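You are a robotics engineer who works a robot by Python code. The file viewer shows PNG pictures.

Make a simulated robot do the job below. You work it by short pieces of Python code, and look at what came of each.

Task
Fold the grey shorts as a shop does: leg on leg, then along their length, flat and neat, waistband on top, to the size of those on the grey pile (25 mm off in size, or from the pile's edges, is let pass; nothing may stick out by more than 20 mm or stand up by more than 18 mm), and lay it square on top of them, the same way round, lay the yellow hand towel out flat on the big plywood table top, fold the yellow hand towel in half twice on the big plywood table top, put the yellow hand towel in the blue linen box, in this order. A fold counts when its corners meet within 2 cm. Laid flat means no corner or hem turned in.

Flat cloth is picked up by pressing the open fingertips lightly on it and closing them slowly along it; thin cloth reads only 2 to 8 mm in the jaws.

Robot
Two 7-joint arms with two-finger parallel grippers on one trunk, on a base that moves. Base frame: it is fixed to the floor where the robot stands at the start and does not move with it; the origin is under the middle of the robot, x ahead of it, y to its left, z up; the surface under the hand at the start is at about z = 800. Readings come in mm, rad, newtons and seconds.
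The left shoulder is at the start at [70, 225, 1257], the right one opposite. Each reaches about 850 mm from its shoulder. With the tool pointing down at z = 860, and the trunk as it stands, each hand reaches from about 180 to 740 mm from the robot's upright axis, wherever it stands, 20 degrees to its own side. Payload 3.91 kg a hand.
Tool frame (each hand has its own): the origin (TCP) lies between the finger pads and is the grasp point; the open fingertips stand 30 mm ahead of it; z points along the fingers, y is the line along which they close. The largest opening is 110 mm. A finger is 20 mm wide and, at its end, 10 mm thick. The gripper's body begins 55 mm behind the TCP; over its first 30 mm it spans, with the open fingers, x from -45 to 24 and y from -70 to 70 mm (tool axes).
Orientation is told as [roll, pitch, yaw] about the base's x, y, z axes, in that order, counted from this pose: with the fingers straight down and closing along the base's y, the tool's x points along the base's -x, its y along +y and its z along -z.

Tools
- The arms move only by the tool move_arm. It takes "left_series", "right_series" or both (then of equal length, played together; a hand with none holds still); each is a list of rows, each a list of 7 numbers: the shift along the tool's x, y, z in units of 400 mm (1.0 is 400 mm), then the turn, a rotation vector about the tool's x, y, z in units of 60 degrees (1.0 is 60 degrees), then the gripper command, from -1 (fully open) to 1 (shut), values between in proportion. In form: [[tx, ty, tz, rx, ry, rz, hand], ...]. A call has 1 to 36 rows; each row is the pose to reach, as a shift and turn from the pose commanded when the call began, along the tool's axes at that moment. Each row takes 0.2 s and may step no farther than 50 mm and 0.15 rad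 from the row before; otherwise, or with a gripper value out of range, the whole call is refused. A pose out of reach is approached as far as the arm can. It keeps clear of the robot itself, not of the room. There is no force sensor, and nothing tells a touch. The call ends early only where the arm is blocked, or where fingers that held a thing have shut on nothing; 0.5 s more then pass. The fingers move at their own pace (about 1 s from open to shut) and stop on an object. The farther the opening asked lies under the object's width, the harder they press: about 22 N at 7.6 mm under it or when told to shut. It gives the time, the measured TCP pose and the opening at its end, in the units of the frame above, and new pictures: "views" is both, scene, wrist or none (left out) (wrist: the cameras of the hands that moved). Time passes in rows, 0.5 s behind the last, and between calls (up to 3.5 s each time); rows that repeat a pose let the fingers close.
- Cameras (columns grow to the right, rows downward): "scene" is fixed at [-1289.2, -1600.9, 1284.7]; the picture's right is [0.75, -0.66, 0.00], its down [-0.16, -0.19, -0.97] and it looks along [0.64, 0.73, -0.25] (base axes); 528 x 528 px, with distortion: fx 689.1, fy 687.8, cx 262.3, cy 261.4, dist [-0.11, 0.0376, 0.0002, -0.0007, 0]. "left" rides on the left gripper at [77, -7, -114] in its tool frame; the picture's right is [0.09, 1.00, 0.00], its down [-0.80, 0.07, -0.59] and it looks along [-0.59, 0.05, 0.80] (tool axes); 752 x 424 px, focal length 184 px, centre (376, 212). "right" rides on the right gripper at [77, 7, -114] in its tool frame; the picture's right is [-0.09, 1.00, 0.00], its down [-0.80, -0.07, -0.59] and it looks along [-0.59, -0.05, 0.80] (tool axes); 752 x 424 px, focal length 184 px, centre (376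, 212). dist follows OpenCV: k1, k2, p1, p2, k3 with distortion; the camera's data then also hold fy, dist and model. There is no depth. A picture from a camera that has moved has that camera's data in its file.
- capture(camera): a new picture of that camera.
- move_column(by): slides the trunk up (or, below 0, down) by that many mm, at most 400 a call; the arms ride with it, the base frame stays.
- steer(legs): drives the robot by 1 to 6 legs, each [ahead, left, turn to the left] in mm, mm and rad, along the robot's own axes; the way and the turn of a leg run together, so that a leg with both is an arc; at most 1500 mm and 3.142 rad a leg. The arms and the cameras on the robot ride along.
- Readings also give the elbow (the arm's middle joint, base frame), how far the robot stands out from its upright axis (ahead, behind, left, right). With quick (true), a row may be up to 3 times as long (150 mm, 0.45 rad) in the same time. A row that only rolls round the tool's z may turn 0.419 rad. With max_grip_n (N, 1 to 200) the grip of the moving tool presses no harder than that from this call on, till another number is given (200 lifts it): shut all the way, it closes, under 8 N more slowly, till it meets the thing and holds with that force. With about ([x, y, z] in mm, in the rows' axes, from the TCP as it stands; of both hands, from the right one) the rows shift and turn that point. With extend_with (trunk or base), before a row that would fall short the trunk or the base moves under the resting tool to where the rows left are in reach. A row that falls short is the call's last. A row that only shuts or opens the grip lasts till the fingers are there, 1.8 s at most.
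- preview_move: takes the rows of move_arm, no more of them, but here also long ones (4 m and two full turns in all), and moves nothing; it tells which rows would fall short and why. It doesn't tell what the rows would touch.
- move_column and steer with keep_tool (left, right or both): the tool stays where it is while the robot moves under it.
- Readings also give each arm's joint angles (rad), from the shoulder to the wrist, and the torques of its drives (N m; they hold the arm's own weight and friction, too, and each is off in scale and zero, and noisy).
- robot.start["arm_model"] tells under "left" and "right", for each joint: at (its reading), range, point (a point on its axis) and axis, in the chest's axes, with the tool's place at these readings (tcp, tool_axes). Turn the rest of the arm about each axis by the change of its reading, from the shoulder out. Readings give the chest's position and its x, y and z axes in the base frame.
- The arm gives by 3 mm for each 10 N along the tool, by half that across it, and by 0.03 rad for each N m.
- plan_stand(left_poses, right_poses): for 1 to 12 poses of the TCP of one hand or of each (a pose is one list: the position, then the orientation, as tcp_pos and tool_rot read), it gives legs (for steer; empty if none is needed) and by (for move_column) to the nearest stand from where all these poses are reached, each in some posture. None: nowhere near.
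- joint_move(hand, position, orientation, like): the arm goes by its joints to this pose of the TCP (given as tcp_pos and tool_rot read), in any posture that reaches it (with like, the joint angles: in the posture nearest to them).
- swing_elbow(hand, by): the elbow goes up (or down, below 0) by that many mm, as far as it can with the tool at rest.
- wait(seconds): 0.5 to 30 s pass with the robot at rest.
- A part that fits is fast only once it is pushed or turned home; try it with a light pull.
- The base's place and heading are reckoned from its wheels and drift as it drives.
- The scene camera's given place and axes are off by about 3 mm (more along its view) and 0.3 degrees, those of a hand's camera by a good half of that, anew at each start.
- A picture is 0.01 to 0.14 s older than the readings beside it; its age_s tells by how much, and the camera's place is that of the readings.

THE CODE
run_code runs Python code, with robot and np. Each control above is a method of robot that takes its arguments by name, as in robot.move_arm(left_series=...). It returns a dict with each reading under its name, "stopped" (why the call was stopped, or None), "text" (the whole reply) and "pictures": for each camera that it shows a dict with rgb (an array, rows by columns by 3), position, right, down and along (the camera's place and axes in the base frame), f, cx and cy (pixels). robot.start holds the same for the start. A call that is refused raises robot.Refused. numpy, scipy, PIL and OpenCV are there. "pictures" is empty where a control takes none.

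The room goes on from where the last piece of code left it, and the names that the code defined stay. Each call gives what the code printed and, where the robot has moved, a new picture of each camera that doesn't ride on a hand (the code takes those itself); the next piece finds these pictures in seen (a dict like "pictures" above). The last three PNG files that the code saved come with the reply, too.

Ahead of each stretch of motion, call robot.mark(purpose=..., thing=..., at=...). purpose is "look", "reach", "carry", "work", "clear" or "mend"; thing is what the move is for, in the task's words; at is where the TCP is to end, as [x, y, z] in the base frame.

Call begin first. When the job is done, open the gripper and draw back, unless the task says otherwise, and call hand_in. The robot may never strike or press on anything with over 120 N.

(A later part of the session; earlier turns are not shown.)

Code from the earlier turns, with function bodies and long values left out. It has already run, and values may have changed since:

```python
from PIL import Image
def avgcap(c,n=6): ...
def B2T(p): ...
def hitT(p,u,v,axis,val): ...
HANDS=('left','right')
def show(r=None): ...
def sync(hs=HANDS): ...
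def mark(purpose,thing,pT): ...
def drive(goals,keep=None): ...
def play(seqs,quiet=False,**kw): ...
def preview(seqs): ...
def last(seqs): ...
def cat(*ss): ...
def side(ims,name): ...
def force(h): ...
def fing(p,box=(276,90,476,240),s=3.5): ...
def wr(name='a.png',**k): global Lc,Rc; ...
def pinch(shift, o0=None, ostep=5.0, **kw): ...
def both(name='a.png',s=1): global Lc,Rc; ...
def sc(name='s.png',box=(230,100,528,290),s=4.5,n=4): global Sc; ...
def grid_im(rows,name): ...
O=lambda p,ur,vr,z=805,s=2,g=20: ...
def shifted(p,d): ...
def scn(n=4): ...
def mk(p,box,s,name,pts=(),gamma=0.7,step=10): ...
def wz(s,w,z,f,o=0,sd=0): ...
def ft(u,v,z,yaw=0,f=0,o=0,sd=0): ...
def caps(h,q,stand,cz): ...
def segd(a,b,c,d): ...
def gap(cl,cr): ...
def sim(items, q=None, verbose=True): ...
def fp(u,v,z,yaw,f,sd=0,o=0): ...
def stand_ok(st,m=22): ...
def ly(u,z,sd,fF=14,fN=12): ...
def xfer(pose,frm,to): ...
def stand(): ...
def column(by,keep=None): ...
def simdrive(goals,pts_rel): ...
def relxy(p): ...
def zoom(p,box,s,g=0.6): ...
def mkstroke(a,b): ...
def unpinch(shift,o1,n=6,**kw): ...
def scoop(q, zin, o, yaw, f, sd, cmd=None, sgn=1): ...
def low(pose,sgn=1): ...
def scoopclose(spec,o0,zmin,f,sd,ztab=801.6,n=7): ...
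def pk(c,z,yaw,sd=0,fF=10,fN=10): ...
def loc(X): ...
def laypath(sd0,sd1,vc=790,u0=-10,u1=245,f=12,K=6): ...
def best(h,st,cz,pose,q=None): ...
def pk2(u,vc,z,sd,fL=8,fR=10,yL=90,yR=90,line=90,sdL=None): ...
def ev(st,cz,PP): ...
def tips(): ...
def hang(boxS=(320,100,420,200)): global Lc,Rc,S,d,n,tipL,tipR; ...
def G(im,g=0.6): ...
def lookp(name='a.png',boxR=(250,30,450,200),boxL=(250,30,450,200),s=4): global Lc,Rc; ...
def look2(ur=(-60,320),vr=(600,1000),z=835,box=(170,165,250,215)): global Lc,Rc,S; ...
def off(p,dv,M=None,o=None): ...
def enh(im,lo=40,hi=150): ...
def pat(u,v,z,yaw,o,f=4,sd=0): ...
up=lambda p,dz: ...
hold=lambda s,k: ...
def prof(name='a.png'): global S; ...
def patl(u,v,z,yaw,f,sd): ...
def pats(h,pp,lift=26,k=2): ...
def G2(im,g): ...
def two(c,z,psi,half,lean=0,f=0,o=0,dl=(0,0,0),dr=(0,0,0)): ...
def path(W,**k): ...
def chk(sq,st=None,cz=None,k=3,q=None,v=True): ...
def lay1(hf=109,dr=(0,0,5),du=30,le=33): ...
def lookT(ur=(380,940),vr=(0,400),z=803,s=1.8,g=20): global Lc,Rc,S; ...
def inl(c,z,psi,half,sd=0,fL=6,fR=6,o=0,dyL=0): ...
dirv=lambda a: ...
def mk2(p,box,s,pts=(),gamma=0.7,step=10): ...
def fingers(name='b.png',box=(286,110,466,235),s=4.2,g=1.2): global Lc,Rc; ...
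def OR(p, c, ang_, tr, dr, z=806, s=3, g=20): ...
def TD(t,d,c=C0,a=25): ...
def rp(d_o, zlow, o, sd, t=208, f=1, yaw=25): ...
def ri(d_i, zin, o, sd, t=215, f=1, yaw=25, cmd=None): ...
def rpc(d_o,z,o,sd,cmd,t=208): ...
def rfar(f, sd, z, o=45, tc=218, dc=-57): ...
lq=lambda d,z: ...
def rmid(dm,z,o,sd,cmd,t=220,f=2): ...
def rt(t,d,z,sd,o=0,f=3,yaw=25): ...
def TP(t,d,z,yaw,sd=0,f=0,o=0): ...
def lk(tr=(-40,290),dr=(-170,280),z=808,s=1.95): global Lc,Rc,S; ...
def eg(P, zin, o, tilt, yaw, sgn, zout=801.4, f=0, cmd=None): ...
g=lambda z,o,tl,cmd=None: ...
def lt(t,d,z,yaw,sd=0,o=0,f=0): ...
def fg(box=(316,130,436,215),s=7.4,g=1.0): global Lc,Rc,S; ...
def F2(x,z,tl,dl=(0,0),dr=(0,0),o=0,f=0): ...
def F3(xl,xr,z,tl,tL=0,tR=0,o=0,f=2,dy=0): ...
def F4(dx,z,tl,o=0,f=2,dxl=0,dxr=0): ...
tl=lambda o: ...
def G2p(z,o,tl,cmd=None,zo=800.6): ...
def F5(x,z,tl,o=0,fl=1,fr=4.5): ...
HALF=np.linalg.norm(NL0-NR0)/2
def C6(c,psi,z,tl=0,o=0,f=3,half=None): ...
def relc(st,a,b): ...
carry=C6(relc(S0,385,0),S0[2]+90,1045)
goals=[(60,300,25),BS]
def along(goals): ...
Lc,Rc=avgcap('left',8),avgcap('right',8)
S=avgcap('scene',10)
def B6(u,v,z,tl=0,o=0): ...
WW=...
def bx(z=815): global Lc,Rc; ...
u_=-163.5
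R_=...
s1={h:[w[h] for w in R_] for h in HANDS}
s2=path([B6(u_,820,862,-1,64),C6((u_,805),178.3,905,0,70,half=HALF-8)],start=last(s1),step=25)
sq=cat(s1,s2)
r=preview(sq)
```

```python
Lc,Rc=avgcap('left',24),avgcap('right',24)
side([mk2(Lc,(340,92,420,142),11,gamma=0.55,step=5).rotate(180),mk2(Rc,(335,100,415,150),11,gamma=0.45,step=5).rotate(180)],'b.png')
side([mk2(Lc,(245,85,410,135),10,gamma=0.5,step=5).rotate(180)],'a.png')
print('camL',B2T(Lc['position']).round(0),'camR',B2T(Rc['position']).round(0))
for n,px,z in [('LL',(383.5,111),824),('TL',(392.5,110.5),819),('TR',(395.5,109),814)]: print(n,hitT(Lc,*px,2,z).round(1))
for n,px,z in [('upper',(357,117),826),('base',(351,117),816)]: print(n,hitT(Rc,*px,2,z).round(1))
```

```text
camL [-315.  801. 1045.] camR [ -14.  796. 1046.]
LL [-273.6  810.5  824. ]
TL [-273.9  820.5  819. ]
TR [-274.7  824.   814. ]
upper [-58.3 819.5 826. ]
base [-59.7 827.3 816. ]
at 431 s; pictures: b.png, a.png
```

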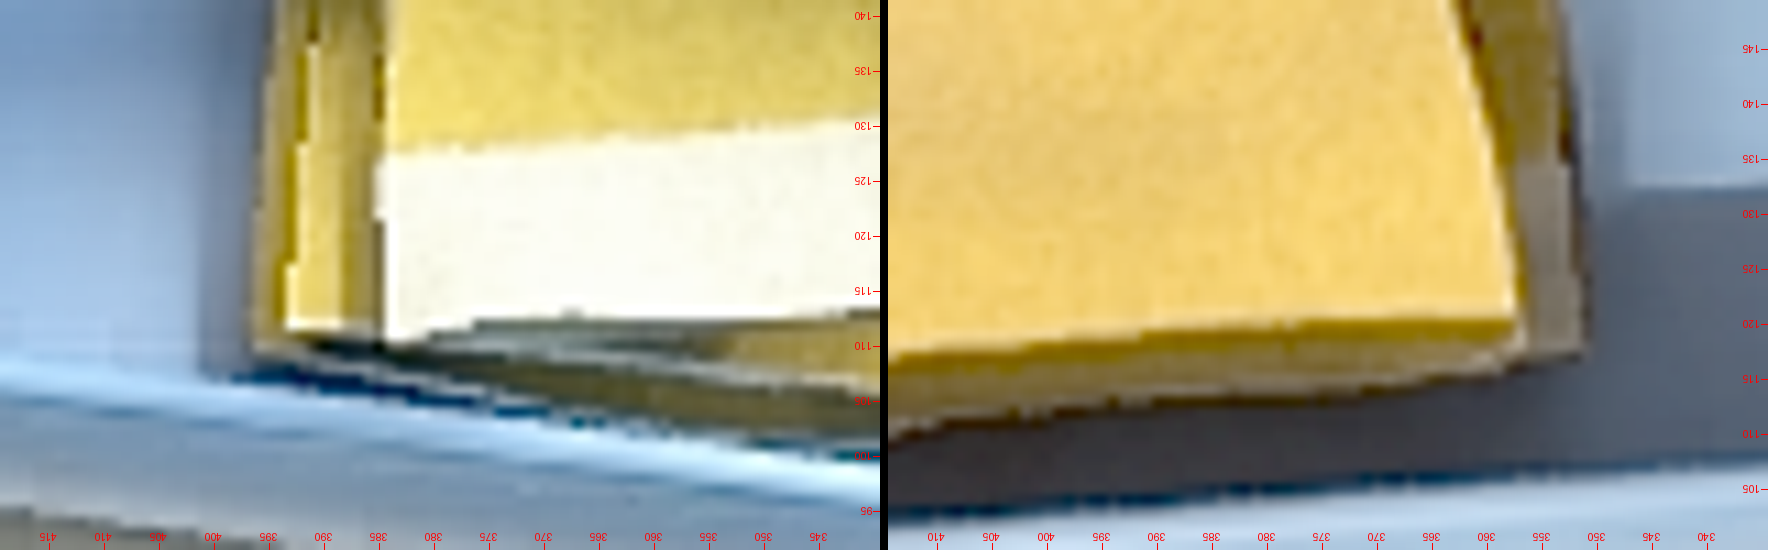

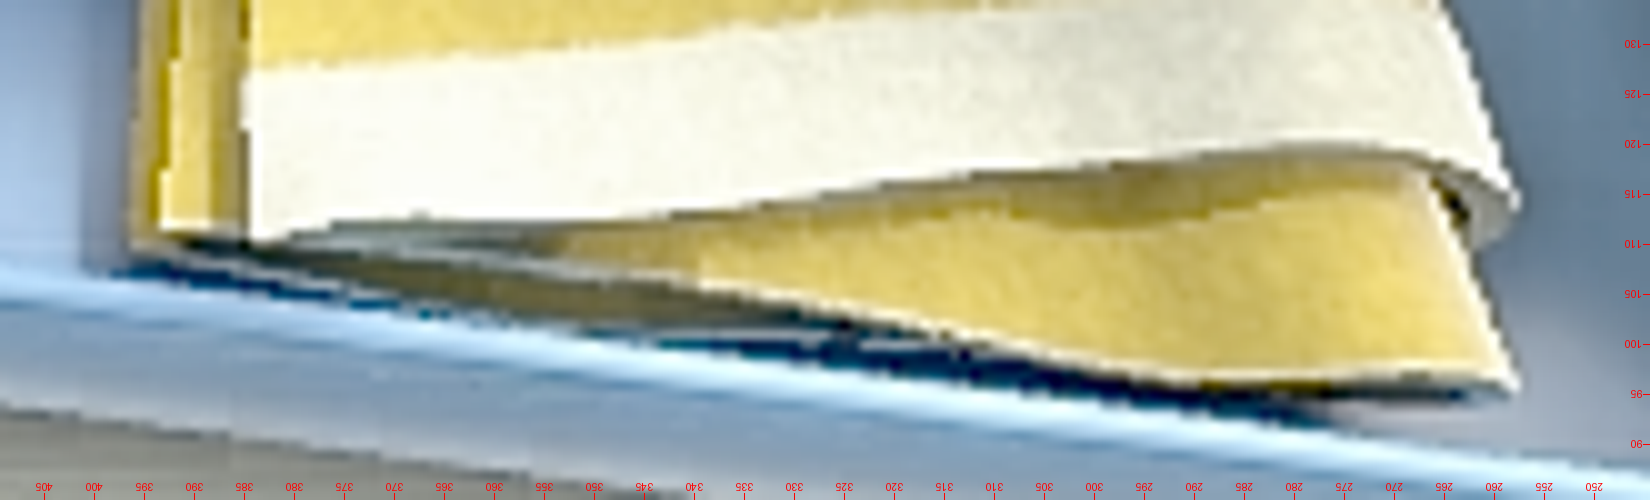

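```python
sq=path([C6((-166,690),178.3,1030,0,110,half=110)],step=30)
r=preview(sq)
print(r['text'][:600] if isinstance(r,dict) else r)
show()
```

```text
preview: every row is in reach
every row is in reach
t 431.0 stopped: None | base T [-174.2  325.2] 88.3 chest z 1231.9
  left [-232.7  807.2  935.1] err [-1.1  0.2  0.1] [-0.1  0.  -0.2] open 70.0 q [ 1.92  0.37 -2.12  1.73 -1.05  0.26  1.36] elb [-481.  679. 1319.]
  right [-96.1 803.5 934.8] err [-0.6  0.5 -0.2] [-0.2 -0.1 -0. ] open 69.8 q [ 1.91  0.34 -2.12  1.71 -1.05  0.27  1.34] elb [ 146.  665. 1318.]
at 431 s; pictures: scene
```

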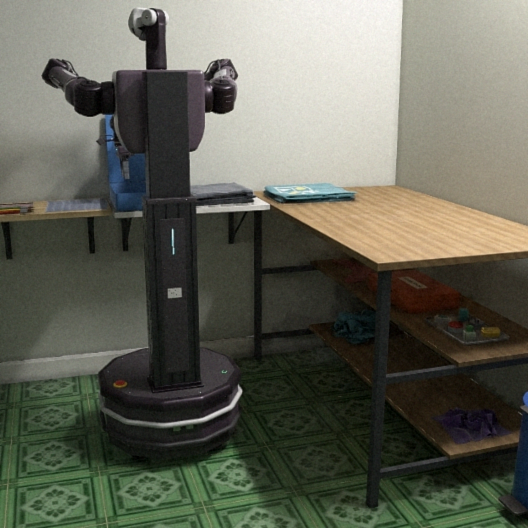

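```python
mark('clear','yellow hand towel',(-166,690,1060))
play(sq)
show()
bx(818)
```

```text
t 433.1 stopped: None | base T [-174.2  325.2] 88.3 chest z 1233.0
  left [-279.   693.  1060.5] err [-1.5 -0.3  0.5] [ 0.2 -0.2 -0.2] open 110.0 q [ 2.24  0.7  -1.94  2.26 -1.25  0.43  1.57] elb [-568.  603. 1378.]
  right [ -55.4  686.5 1059.8] err [-0.9 -0.2 -0.2] [ 0.4 -0.1 -0.3] open 109.9 q [ 2.23  0.66 -1.93  2.25 -1.24  0.43  1.57] elb [ 229.  587. 1380.]
t 433.1 stopped: None | base T [-174.2  325.2] 88.3 chest z 1233.0
  left [-279.   693.  1060.5] err [-1.5 -0.3  0.5] [ 0.2 -0.2 -0.2] open 110.0 q [ 2.24  0.7  -1.94  2.26 -1.25  0.43  1.57] elb [-568.  603. 1378.]
  right [ -55.4  686.5 1059.8] err [-0.9 -0.2 -0.2] [ 0.4 -0.1 -0.3] open 109.9 q [ 2.23  0.66 -1.93  2.25 -1.24  0.43  1.57] elb [ 229.  587. 1380.]
at 433 s; pictures: scene, a.png, b.png
```

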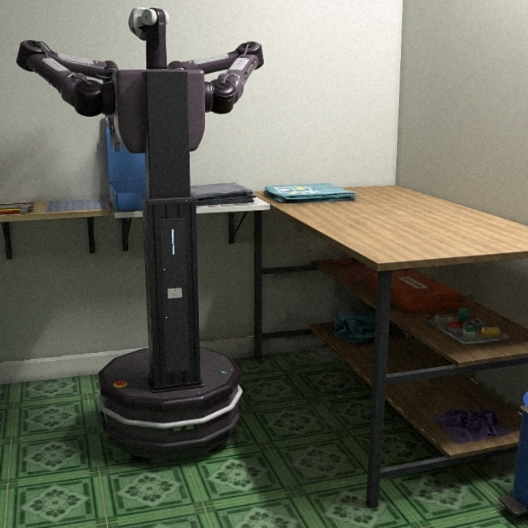

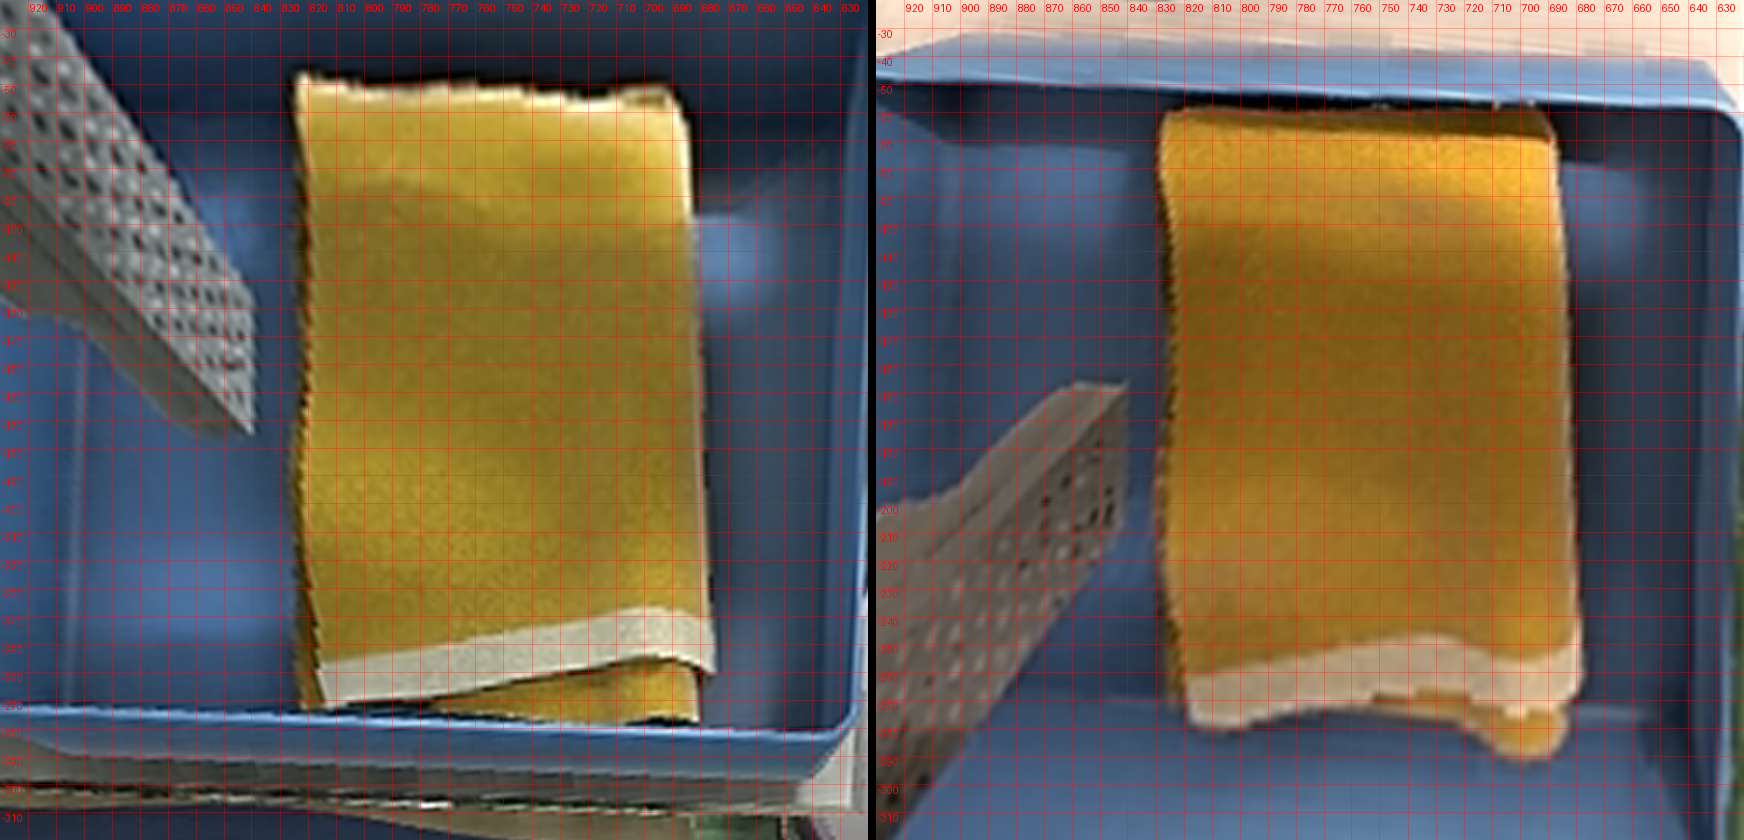

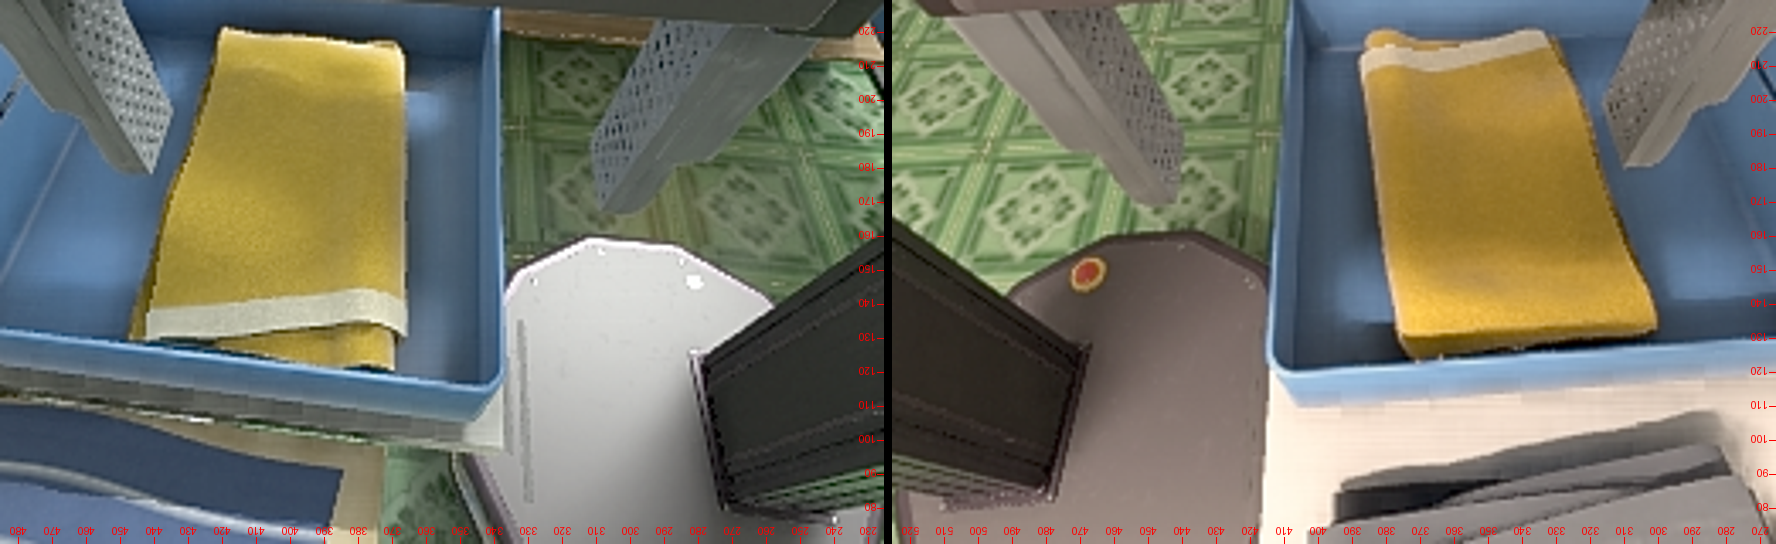

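```python
from PIL import Image
import cv2
PP={}
for h in ('left','right'):
    acc=[]
    for i in range(6):
        p=robot.capture(camera=h)['pictures'][h]
        acc.append(p['rgb'].astype(float))
    p=dict(p); p['rgb']=np.mean(acc,0).astype(np.uint8); PP[h]=p
im=np.vstack([PP['left']['rgb'],PP['right']['rgb']])
Image.fromarray(cv2.resize(im,None,fx=2,fy=2,interpolation=cv2.INTER_CUBIC)).save('a.png')
def crop(h,x0,x1,y0,y1,k):
    c=cv2.resize(PP[h]['rgb'][y0:y1,x0:x1],None,fx=k,fy=k,interpolation=cv2.INTER_CUBIC).copy()
    for x in range((x0+9)//10*10,x1,10):
        X=int((x-x0+.5)*k); cv2.line(c,(X,0),(X,12),(255,0,0),1); cv2.putText(c,str(x),(X-14,26),0,.4,(255,0,0),1)
    for y in range((y0+9)//10*10,y1,10):
        Y=int((y-y0+.5)*k); cv2.line(c,(0,Y),(12,Y),(255,0,0),1); cv2.putText(c,str(y),(14,Y+4),0,.4,(255,0,0),1)
    return c
Image.fromarray(np.hstack([crop('left',360,460,105,230,8),crop('right',300,400,105,230,8)])).save('b.png')
```

```text
at 433 s; pictures: a.png, b.png
```

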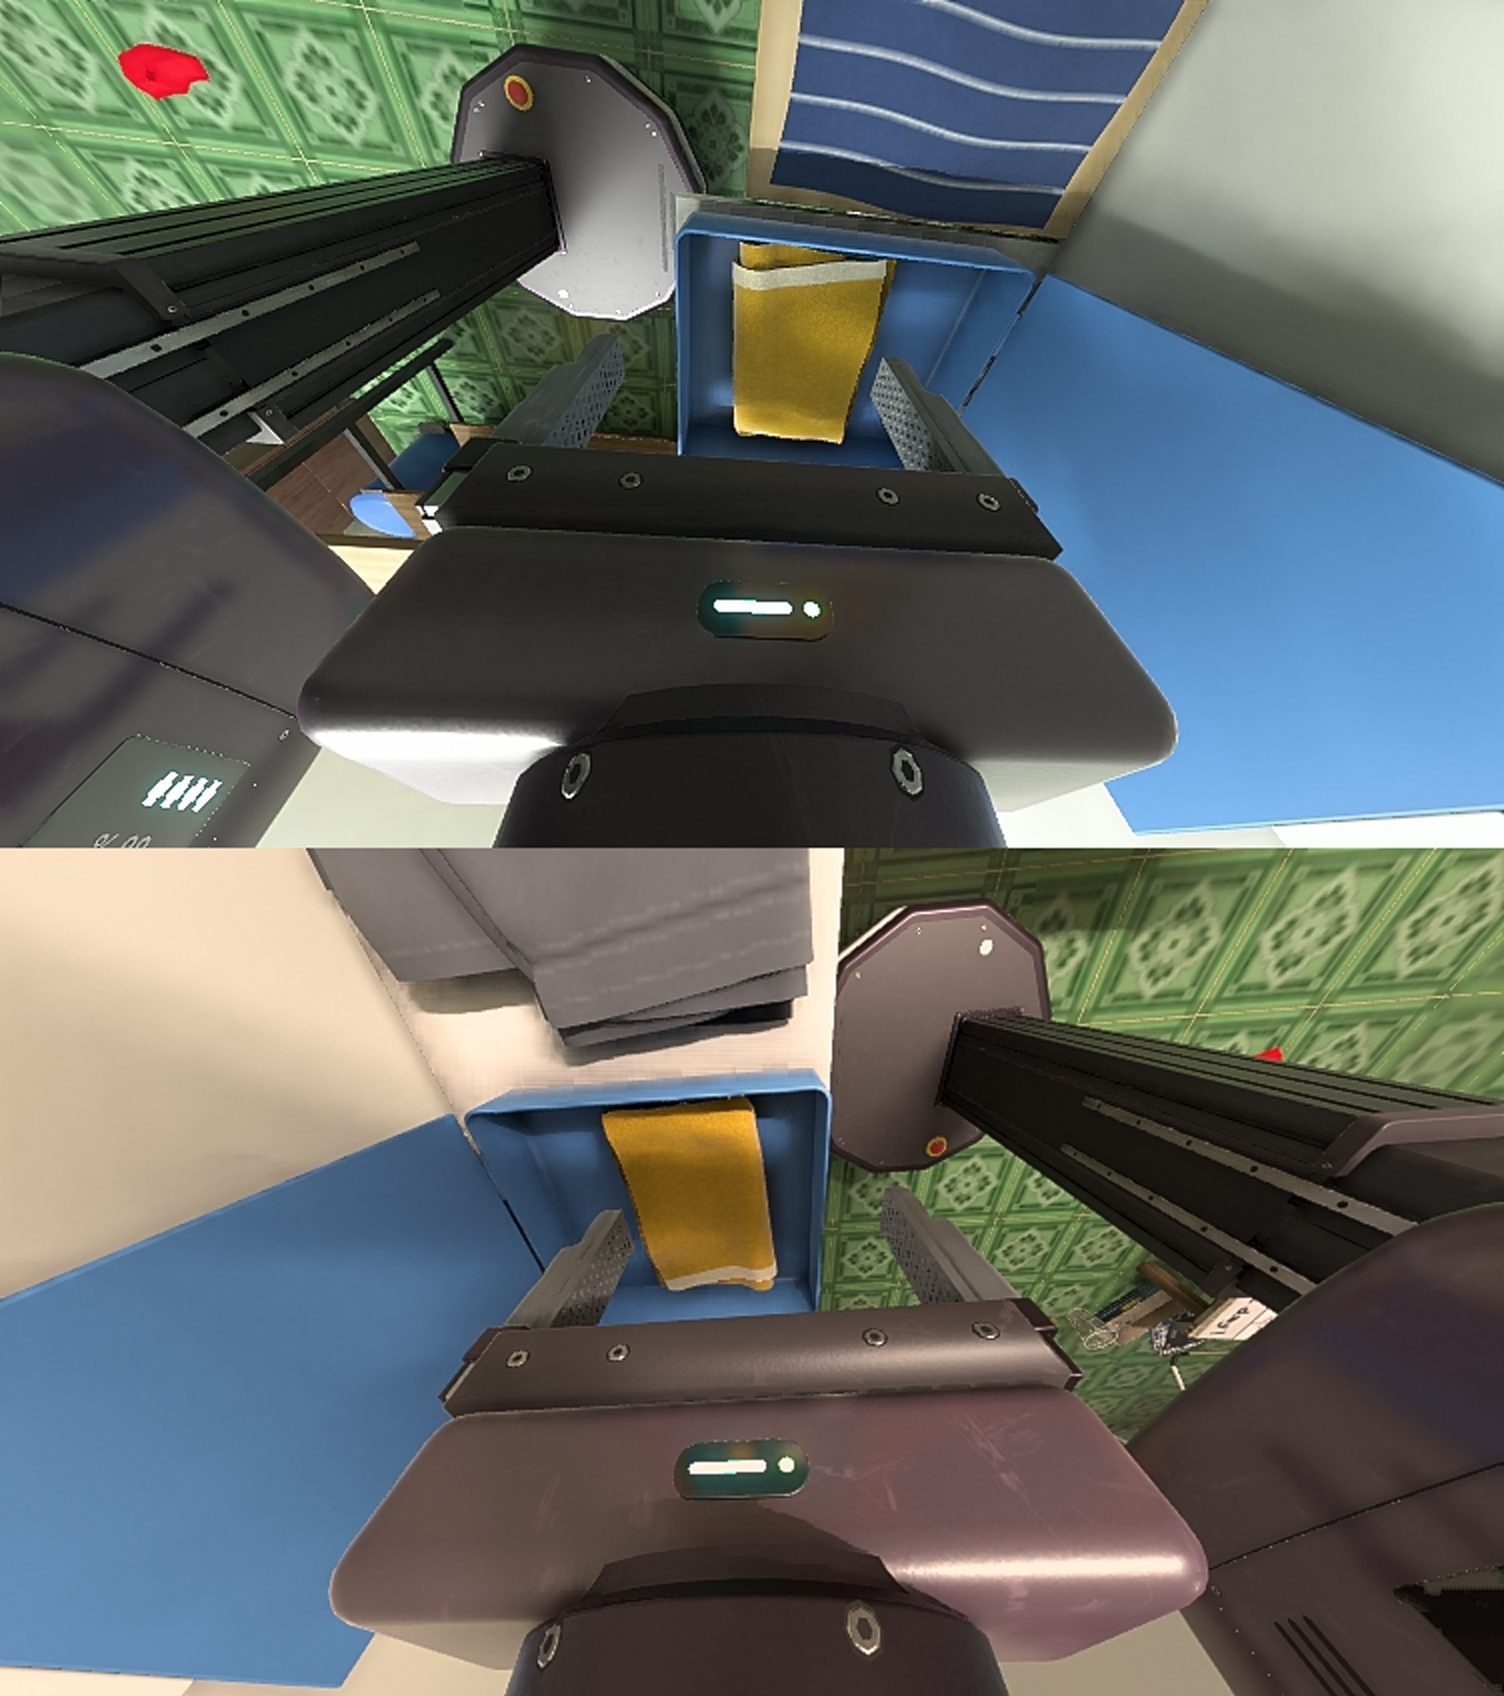

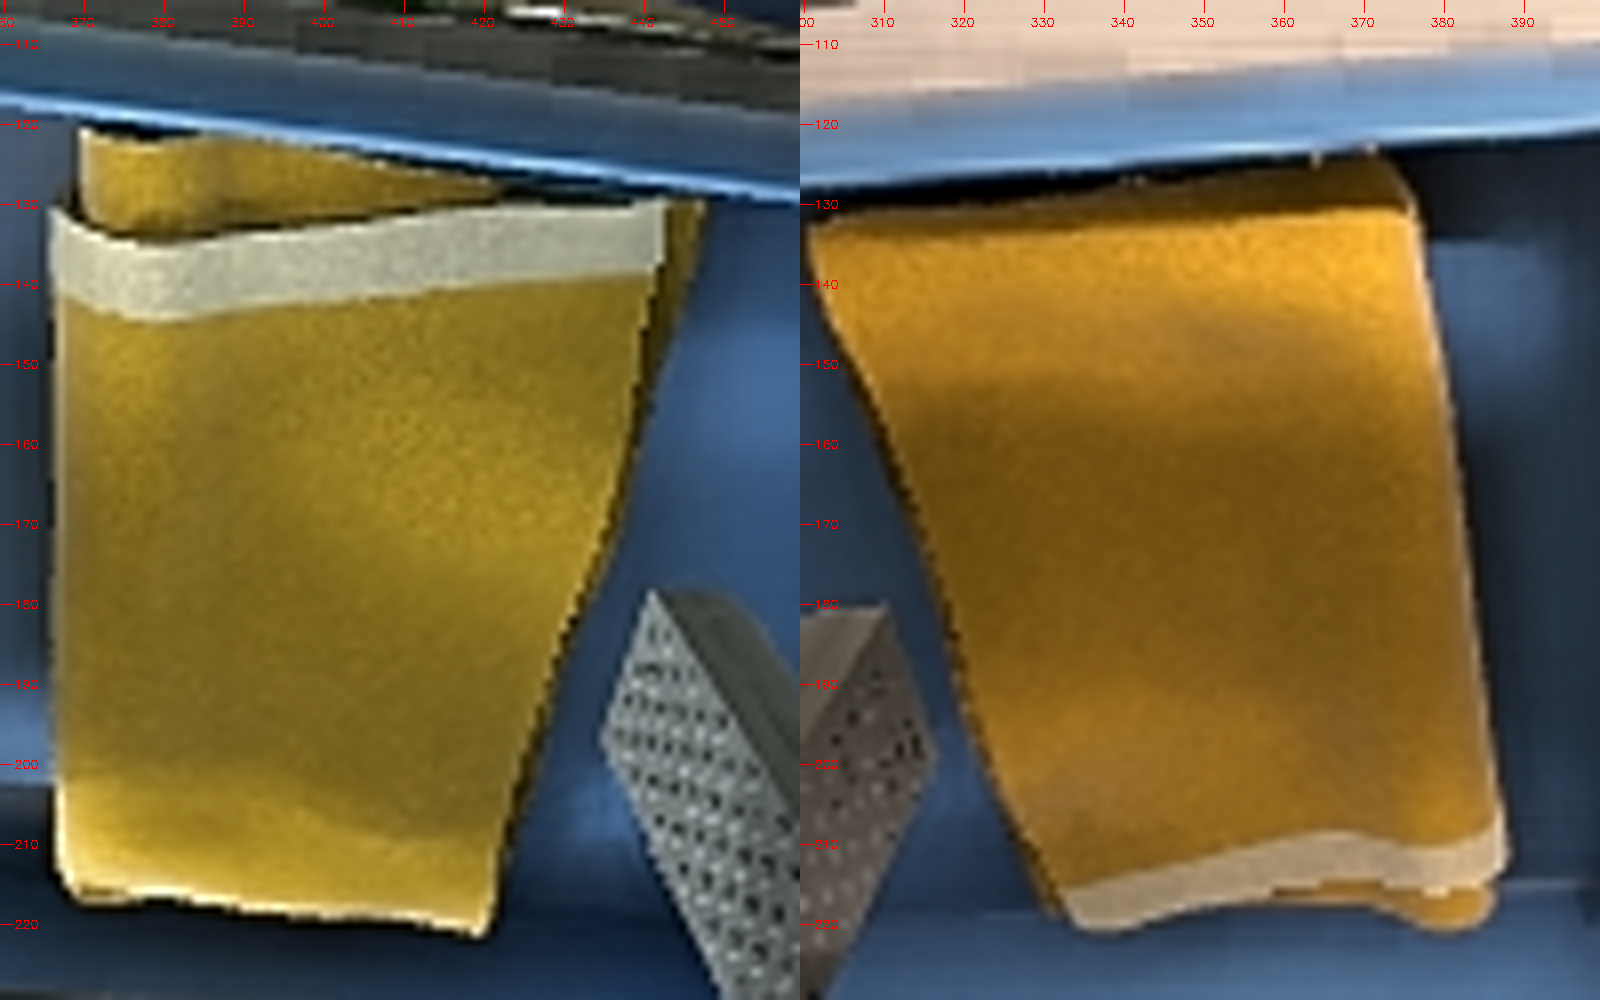

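```python
def tri2(a,b):
    A0=np.array(hitT(PP['left'],a[0],a[1],2,800.)); A1=np.array(hitT(PP['left'],a[0],a[1],2,900.))
    B0=np.array(hitT(PP['right'],b[0],b[1],2,800.)); B1=np.array(hitT(PP['right'],b[0],b[1],2,900.))
    t=np.linalg.lstsq(np.c_[A1-A0,-(B1-B0)],B0-A0,rcond=None)[0]
    P=A0+t[0]*(A1-A0); Q=B0+t[1]*(B1-B0)
    return ((P+Q)/2).round(1), round(float(np.linalg.norm(P-Q)),1)
print('outer hem at fold',tri2((366,130.5),(387.6,212)))
print('inner hem at fold',tri2((369.5,120.5),(386,217)))
print('top corner',tri2((442.5,129.5),(334.5,220)))
print('corner below',tri2((447.5,129.8),(330.5,219)))
print('folded corner',tri2((420.5,221),(301,133)))
```

```text
outer hem at fold (array([-261.3,  677.1,  820.7]), 3.9)
inner hem at fold (array([-278.1,  682.3,  819.6]), 3.6)
top corner (array([-273.5,  813.6,  820.9]), 3.1)
corner below (array([-272.6,  824.4,  816.7]), 3.4)
folded corner (array([-57.9, 820.9, 828.3]), 0.3)
at 433 s; pictures: none, as the robot has not moved
```

Request:
hand_in()

```text
Handed in.
```

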